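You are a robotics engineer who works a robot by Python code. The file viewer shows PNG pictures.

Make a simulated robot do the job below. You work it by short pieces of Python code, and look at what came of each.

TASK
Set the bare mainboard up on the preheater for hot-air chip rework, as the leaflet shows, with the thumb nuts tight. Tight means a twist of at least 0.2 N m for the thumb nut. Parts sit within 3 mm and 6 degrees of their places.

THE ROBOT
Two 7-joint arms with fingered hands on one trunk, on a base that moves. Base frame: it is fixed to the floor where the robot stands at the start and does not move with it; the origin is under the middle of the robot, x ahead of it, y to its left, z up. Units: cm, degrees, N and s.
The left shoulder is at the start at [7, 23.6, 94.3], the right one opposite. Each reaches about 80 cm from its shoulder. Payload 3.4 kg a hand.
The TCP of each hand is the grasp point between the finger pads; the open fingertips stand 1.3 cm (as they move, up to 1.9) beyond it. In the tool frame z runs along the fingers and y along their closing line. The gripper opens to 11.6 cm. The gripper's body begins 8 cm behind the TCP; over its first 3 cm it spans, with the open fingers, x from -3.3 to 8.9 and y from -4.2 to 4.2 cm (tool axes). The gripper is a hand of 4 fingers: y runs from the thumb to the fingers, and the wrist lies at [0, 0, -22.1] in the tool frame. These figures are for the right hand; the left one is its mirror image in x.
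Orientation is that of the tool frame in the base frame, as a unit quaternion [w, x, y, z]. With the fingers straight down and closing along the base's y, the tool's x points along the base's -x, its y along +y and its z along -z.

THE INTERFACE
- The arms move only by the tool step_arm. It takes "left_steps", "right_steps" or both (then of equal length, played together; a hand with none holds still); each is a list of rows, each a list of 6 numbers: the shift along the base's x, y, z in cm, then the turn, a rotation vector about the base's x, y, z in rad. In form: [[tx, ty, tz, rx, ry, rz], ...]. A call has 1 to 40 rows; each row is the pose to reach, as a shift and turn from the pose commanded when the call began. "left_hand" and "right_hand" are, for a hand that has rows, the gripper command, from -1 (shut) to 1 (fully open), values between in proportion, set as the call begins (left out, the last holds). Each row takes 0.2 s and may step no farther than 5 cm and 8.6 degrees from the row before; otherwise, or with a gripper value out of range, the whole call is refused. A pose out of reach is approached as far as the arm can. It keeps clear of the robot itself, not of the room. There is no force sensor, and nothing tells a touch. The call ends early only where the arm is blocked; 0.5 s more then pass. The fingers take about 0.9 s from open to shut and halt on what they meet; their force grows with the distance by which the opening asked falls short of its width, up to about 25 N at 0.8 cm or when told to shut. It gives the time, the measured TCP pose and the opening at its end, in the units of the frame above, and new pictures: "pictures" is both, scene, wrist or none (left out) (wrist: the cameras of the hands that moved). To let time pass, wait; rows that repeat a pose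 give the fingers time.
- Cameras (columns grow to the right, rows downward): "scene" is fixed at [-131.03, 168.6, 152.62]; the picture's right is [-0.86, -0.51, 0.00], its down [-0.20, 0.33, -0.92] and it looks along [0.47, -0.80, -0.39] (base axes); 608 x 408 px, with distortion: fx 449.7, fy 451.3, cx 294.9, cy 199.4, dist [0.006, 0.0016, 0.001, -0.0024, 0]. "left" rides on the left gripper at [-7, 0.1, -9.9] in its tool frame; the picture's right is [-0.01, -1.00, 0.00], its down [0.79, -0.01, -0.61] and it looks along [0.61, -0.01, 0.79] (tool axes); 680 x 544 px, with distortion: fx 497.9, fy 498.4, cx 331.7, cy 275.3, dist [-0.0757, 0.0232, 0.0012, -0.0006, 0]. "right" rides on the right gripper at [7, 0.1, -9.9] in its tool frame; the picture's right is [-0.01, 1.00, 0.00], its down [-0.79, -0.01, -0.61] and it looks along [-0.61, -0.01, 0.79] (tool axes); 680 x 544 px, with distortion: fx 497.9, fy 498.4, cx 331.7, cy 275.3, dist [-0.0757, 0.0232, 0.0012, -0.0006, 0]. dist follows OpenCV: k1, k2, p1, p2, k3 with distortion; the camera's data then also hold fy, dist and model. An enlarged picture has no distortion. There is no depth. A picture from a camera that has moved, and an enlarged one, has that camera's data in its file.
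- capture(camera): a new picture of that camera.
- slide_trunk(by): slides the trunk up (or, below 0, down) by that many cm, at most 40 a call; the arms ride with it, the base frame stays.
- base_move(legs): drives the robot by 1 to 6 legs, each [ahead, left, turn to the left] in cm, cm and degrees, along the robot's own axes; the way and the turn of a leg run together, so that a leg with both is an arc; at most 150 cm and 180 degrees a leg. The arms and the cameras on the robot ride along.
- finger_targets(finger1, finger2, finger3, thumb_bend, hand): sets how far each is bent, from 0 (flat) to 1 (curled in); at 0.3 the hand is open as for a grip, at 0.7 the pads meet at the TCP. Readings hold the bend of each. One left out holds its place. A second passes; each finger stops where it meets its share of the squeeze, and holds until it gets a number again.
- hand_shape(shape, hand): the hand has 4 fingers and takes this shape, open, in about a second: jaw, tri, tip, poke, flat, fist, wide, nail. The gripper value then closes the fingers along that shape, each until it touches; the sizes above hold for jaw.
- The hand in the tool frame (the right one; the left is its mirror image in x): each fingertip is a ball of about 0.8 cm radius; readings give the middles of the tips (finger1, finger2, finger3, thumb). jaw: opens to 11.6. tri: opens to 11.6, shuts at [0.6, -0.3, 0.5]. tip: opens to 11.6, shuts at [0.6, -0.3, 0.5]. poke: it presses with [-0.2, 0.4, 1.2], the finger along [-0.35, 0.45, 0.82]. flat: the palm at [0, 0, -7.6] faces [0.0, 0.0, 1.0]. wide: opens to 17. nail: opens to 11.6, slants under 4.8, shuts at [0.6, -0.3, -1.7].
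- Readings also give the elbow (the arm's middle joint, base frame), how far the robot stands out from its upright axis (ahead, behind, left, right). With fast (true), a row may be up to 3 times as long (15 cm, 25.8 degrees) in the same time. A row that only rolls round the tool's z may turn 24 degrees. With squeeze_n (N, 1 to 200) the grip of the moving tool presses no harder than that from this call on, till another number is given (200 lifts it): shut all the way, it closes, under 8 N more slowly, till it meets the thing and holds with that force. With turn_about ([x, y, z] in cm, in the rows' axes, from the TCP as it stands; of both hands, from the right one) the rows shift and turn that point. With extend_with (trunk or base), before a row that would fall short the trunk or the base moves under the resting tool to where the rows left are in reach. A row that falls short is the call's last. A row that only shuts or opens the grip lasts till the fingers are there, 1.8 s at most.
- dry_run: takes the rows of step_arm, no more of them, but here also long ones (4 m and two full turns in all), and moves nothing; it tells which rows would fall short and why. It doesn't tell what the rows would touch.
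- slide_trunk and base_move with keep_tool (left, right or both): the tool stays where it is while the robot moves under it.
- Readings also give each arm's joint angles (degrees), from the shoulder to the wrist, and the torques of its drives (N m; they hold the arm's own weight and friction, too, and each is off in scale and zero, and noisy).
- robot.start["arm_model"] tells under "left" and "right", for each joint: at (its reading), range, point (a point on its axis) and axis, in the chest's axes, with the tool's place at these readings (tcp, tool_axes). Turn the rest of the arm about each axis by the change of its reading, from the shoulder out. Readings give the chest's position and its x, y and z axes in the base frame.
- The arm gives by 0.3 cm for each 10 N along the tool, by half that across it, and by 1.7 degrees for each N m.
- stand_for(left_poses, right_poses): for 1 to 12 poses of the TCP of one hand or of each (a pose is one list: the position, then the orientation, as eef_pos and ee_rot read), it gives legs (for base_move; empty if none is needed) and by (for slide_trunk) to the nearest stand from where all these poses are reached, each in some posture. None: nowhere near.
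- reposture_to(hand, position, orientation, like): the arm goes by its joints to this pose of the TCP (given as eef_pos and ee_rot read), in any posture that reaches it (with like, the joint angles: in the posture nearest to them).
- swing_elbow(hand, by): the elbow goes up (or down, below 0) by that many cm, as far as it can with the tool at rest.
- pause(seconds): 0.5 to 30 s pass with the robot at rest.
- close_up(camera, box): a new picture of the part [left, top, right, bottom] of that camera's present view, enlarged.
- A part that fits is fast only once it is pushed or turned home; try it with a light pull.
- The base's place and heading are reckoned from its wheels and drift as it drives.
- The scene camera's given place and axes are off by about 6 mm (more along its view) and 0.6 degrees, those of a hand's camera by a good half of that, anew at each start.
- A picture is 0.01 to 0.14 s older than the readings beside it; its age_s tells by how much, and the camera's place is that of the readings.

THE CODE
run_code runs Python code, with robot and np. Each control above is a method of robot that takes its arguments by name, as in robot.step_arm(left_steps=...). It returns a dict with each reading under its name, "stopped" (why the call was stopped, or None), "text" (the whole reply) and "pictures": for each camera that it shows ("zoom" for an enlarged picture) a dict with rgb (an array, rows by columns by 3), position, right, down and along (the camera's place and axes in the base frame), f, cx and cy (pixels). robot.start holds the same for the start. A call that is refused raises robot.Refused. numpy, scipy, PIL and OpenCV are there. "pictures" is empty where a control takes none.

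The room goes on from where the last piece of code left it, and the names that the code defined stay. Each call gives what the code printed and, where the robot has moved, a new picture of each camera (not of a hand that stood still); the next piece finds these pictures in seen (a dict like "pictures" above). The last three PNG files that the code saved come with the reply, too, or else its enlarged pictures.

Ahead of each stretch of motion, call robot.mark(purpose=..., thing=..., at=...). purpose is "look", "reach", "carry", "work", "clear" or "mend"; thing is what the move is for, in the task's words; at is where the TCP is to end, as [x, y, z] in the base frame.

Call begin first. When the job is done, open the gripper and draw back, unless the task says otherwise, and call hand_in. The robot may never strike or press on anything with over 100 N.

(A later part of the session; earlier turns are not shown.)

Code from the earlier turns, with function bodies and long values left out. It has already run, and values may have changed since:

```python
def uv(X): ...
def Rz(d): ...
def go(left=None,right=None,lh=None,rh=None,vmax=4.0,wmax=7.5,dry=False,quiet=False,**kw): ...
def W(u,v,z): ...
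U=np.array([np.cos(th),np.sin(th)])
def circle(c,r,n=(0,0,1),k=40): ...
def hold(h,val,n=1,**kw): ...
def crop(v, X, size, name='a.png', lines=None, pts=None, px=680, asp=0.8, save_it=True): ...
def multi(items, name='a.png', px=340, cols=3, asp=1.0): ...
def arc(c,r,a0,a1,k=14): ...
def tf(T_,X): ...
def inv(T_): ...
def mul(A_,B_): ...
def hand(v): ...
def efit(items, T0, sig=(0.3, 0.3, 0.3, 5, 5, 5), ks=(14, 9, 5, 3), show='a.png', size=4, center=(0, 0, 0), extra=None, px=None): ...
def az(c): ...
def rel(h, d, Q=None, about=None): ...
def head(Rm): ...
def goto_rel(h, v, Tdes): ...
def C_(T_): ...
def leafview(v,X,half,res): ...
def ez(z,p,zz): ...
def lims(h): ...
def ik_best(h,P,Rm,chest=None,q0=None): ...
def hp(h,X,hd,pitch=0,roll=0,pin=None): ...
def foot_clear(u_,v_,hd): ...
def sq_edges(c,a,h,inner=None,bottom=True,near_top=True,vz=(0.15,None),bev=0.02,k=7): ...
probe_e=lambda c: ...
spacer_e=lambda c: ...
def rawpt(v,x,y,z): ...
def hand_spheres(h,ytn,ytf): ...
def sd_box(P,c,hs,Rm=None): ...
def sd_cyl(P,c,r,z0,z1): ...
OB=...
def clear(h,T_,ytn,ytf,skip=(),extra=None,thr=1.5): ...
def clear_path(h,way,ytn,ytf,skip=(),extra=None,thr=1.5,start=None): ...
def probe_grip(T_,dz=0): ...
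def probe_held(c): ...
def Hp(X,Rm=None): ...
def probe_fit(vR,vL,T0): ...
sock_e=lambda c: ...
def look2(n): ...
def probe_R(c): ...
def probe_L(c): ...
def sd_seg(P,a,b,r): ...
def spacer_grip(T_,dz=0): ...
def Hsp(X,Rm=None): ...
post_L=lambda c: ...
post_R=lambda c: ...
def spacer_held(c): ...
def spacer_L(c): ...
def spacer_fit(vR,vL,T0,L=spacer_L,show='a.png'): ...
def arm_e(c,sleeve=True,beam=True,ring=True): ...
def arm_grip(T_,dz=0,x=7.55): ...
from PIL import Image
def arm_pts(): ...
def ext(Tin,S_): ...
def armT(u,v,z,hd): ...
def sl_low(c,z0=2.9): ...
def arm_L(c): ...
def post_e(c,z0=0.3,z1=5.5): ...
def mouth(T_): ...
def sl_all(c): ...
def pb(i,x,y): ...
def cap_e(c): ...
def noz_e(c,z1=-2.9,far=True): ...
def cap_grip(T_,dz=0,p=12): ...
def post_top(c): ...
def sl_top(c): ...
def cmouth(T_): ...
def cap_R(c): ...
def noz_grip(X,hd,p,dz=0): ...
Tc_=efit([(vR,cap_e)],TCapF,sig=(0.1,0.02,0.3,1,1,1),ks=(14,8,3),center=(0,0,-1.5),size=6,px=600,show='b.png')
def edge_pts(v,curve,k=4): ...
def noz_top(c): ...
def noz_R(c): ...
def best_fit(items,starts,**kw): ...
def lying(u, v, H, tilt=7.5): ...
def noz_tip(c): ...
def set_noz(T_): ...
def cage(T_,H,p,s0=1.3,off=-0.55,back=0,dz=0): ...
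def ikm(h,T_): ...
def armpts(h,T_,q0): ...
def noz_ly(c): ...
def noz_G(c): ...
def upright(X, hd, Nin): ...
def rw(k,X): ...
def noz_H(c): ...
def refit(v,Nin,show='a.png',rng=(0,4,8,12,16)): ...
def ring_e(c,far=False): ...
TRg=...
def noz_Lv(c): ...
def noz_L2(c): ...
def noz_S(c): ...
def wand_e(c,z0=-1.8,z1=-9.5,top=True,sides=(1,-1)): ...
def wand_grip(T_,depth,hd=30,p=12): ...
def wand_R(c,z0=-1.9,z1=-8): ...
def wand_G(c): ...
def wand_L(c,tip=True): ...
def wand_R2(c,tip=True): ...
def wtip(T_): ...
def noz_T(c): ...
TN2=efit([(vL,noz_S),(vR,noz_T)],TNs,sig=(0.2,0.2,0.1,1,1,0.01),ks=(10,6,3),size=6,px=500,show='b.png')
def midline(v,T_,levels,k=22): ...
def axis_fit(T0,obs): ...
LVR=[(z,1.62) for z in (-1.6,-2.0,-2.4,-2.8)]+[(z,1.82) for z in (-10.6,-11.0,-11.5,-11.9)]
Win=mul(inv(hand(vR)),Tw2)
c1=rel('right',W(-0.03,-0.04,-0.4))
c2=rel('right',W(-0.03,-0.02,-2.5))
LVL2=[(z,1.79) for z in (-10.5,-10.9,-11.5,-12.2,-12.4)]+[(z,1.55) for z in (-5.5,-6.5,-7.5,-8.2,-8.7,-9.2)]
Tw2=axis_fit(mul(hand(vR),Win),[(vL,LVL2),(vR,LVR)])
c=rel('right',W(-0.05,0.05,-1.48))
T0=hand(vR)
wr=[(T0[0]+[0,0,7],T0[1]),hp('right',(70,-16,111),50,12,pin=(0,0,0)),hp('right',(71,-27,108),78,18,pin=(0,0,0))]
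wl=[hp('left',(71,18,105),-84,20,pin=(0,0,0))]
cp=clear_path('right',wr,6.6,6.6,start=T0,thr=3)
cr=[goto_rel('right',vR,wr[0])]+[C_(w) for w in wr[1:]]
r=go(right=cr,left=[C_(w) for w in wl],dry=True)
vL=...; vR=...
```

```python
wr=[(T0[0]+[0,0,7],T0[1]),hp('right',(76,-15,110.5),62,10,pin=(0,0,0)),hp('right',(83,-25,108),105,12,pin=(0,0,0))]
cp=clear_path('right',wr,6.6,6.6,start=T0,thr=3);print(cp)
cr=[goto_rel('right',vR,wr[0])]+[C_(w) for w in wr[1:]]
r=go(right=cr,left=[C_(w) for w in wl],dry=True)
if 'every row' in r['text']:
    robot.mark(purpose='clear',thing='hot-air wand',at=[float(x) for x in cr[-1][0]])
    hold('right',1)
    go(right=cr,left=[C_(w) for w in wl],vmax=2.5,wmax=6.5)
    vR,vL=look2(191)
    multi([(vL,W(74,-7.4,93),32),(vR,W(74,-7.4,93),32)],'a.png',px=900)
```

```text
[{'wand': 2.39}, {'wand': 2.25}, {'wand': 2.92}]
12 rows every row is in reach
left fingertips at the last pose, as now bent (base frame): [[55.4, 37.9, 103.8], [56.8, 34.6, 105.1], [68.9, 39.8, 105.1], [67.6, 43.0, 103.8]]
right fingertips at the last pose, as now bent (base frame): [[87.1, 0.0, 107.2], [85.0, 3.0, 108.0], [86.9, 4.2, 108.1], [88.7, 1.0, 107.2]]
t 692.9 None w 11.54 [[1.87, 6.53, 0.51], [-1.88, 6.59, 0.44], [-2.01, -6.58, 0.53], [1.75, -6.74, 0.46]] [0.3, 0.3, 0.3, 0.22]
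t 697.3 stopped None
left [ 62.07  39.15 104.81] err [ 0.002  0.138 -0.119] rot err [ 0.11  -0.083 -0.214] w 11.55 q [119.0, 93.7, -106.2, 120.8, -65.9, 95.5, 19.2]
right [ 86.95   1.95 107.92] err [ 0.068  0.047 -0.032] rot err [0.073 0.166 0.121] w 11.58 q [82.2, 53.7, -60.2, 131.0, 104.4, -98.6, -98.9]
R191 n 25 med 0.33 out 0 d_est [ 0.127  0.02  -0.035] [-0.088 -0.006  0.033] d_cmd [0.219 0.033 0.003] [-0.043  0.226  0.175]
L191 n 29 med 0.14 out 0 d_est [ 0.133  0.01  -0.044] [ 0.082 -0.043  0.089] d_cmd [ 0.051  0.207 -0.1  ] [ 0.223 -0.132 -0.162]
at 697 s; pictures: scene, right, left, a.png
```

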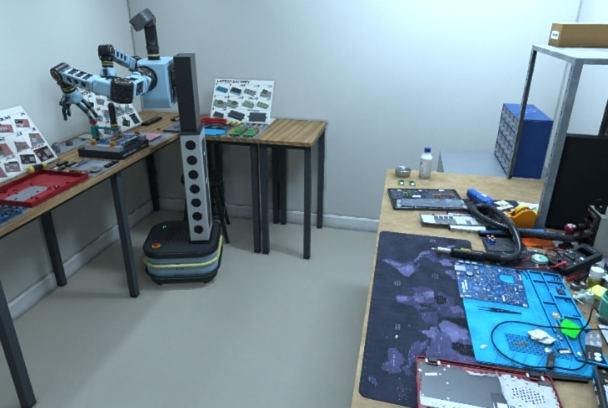

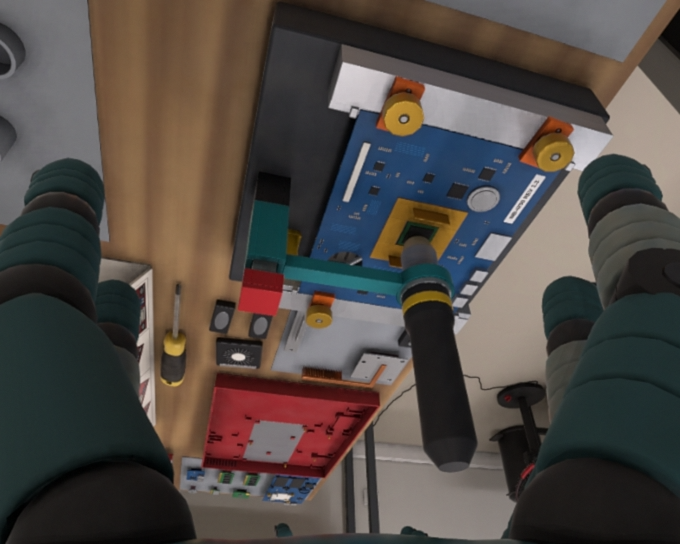

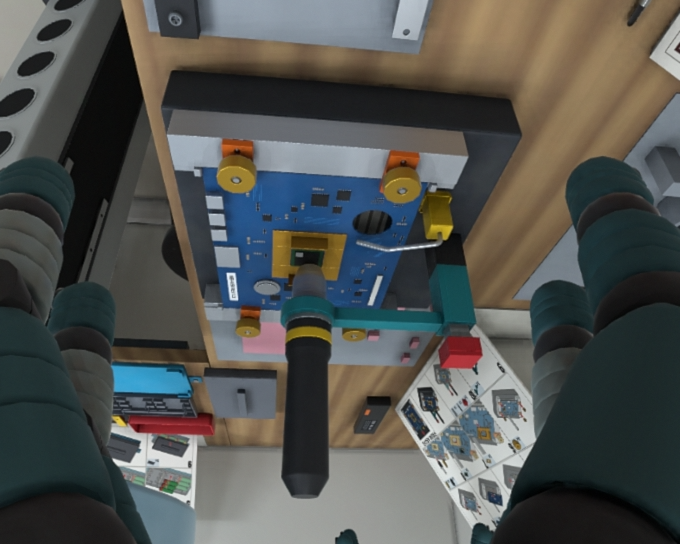

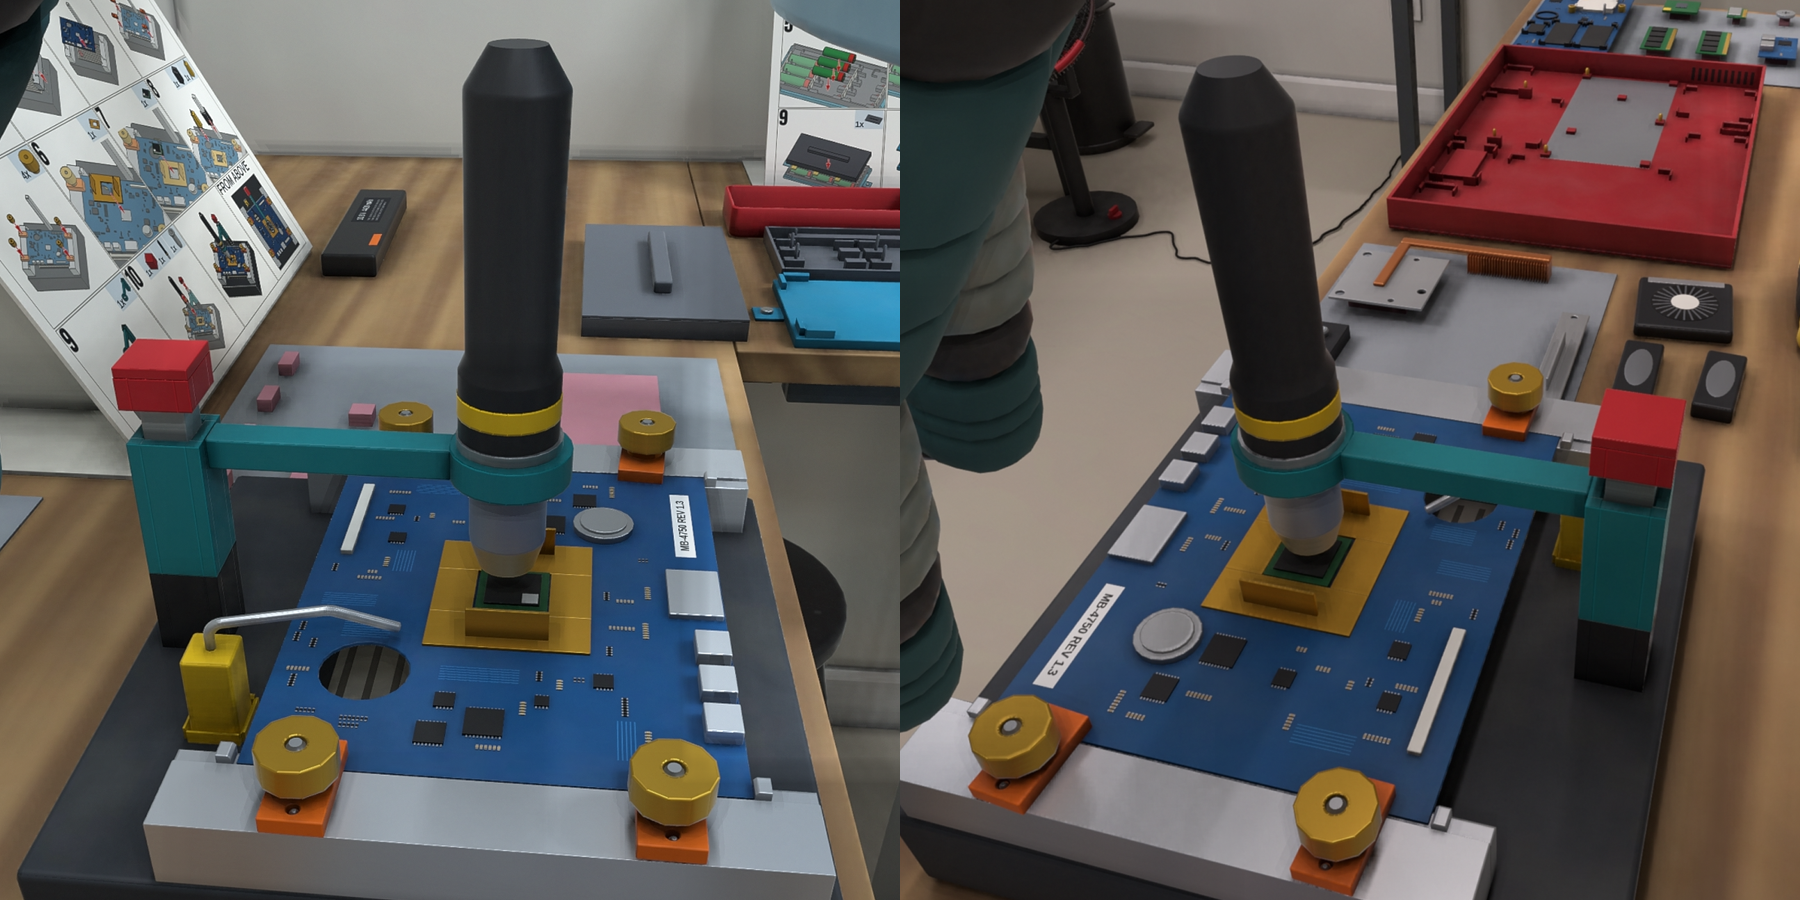

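```python
Tf0=(W(71.8,-7.42,106.45),np.eye(3))
LV=[(z,1.79) for z in (-10.5,-10.9,-11.3,-11.7)]+[(z,1.58) for z in np.arange(-1.8,-9.3,-0.7)]
Twf=axis_fit(Tf0,[(vL,LV),(vR,LV)]);Twf=axis_fit(Twf,[(vL,LV),(vR,LV)])
print('wand top',uv(Twf[0]),'up',Rz(-18)@Twf[1][:,2],'tilt',np.degrees(np.arccos(Twf[1][2,2])),'collar',uv(tf(Twf,[0,0,-12.7])[0]))
Tcf=efit([(vL,cap_e),(vR,cap_e)],Tc_,sig=(0.2,0.2,0.2,2,2,2),ks=(8,5,3),show=None);print('cap',uv(Tcf[0]),head(Tcf[1]),Tcf[1][:,2])
def ring_f(c): a=az(c);return [arc([0,0,0],2.15,a-70,a+70,12),arc([0,0,-1.2],2.15,a-65,a+65,12)]
Trf=efit([(vL,ring_f),(vR,ring_f)],TRg,sig=(0.2,0.2,0.2,1,1,0.01),ks=(8,5,3),show=None);print('ring',uv(Trf[0]))
multi([(vL,W(71.8,-7.4,91),11),(vR,W(71.8,-7.4,91),11)],'a.png',px=700)
e2=-np.r_[0.55*U,1.0];e2/=np.linalg.norm(e2)
Image.fromarray(leafview(vL,W(93.25+0.55*5.5,-55,85.8),12,0.025)).save('b.png')
```

```text
res [ 0.1  0.  -0.1 -0.2  0.2 -0.  -0.  -0.  -0.  -0.3  0.  -0.2  0.3  0.1  0.1  0.3  7.  -0.7  0.1 -0.   0.   0.   0.   0.   0.  -0.2  0.2 -0.1 -0.1  0.1]
res [ 0.1 -0.1 -0.1 -0.1  0.   0.1  0.1 -0.1  0.2 -0.3 -0.  -0.2  0.   0.1  0.3  0.4 -0.5 -0.8  0.2 -0.1 -0.1 -0.1 -0.  -0.   0.   0.   0.1  0.3  0.1  0.1]
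wand top [ 71.822  -7.465 106.45 ] up [-0.008 -0.004  1.   ] tilt 0.4769572640476126 collar [71.918 -7.42  93.75 ]
efit n 112 med 0.47 in2px 0.96 dx [0.03  0.021 0.001] deg [-0.746  0.334  0.649]
cap [84.074 -7.55  96.324] 17.665996491954267 [0.008 0.004 1.   ]
efit n 47 med 0.33 in2px 0.91 dx [-0.     0.011 -0.02 ] deg [ 0.05  -0.038  0.   ]
ring [71.823 -7.318 93.301]
at 697 s; pictures: a.png, b.png
```

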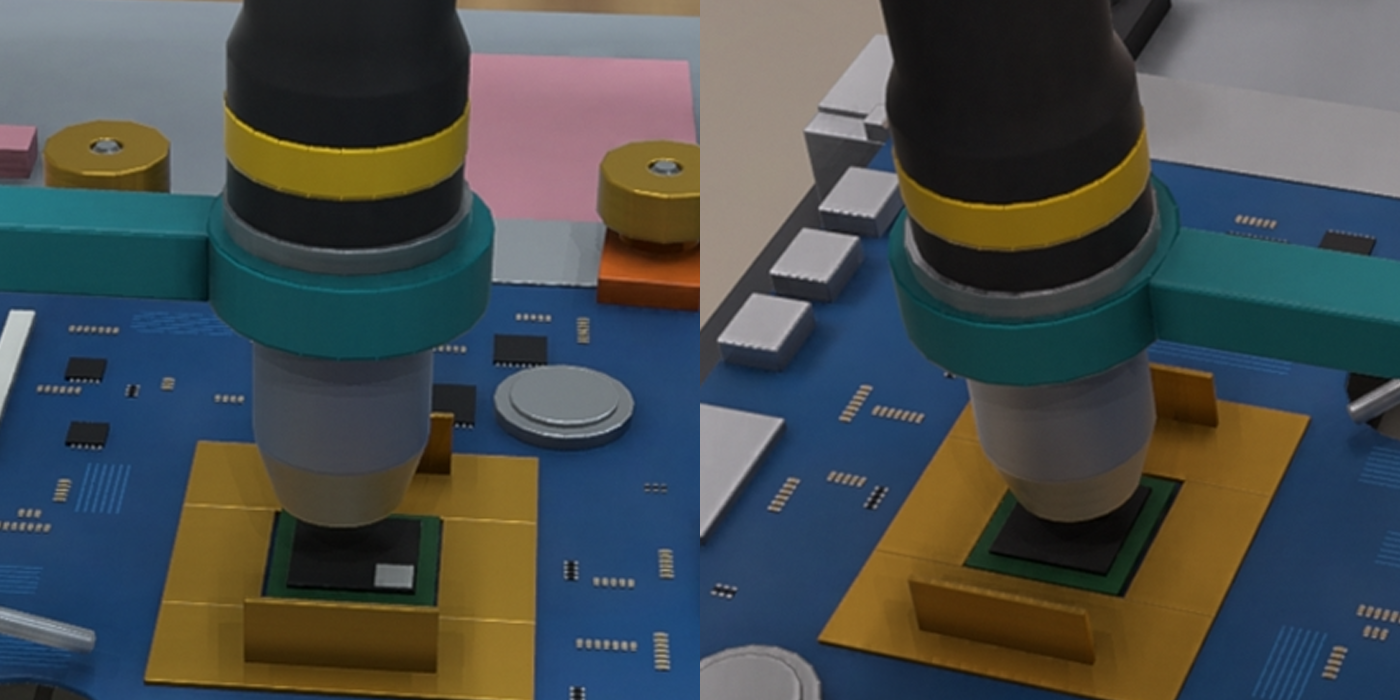

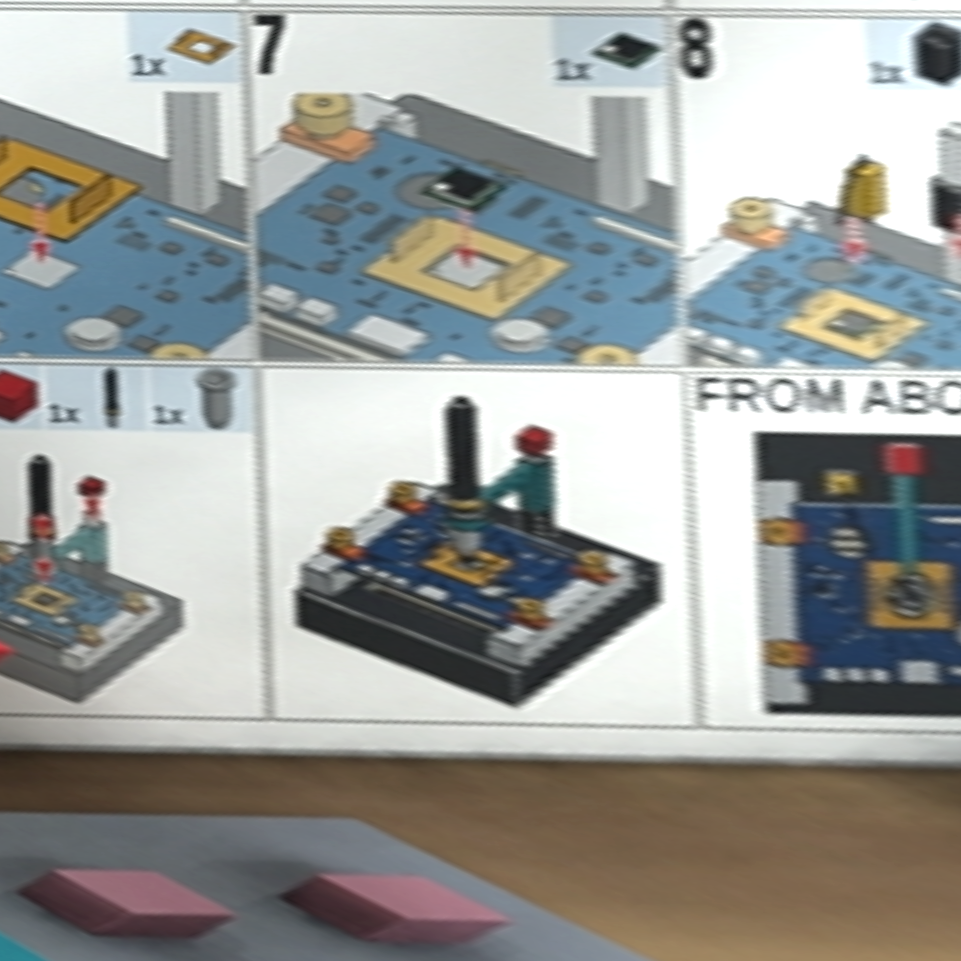

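Request:
hand_in()

```text
Handed in.
```

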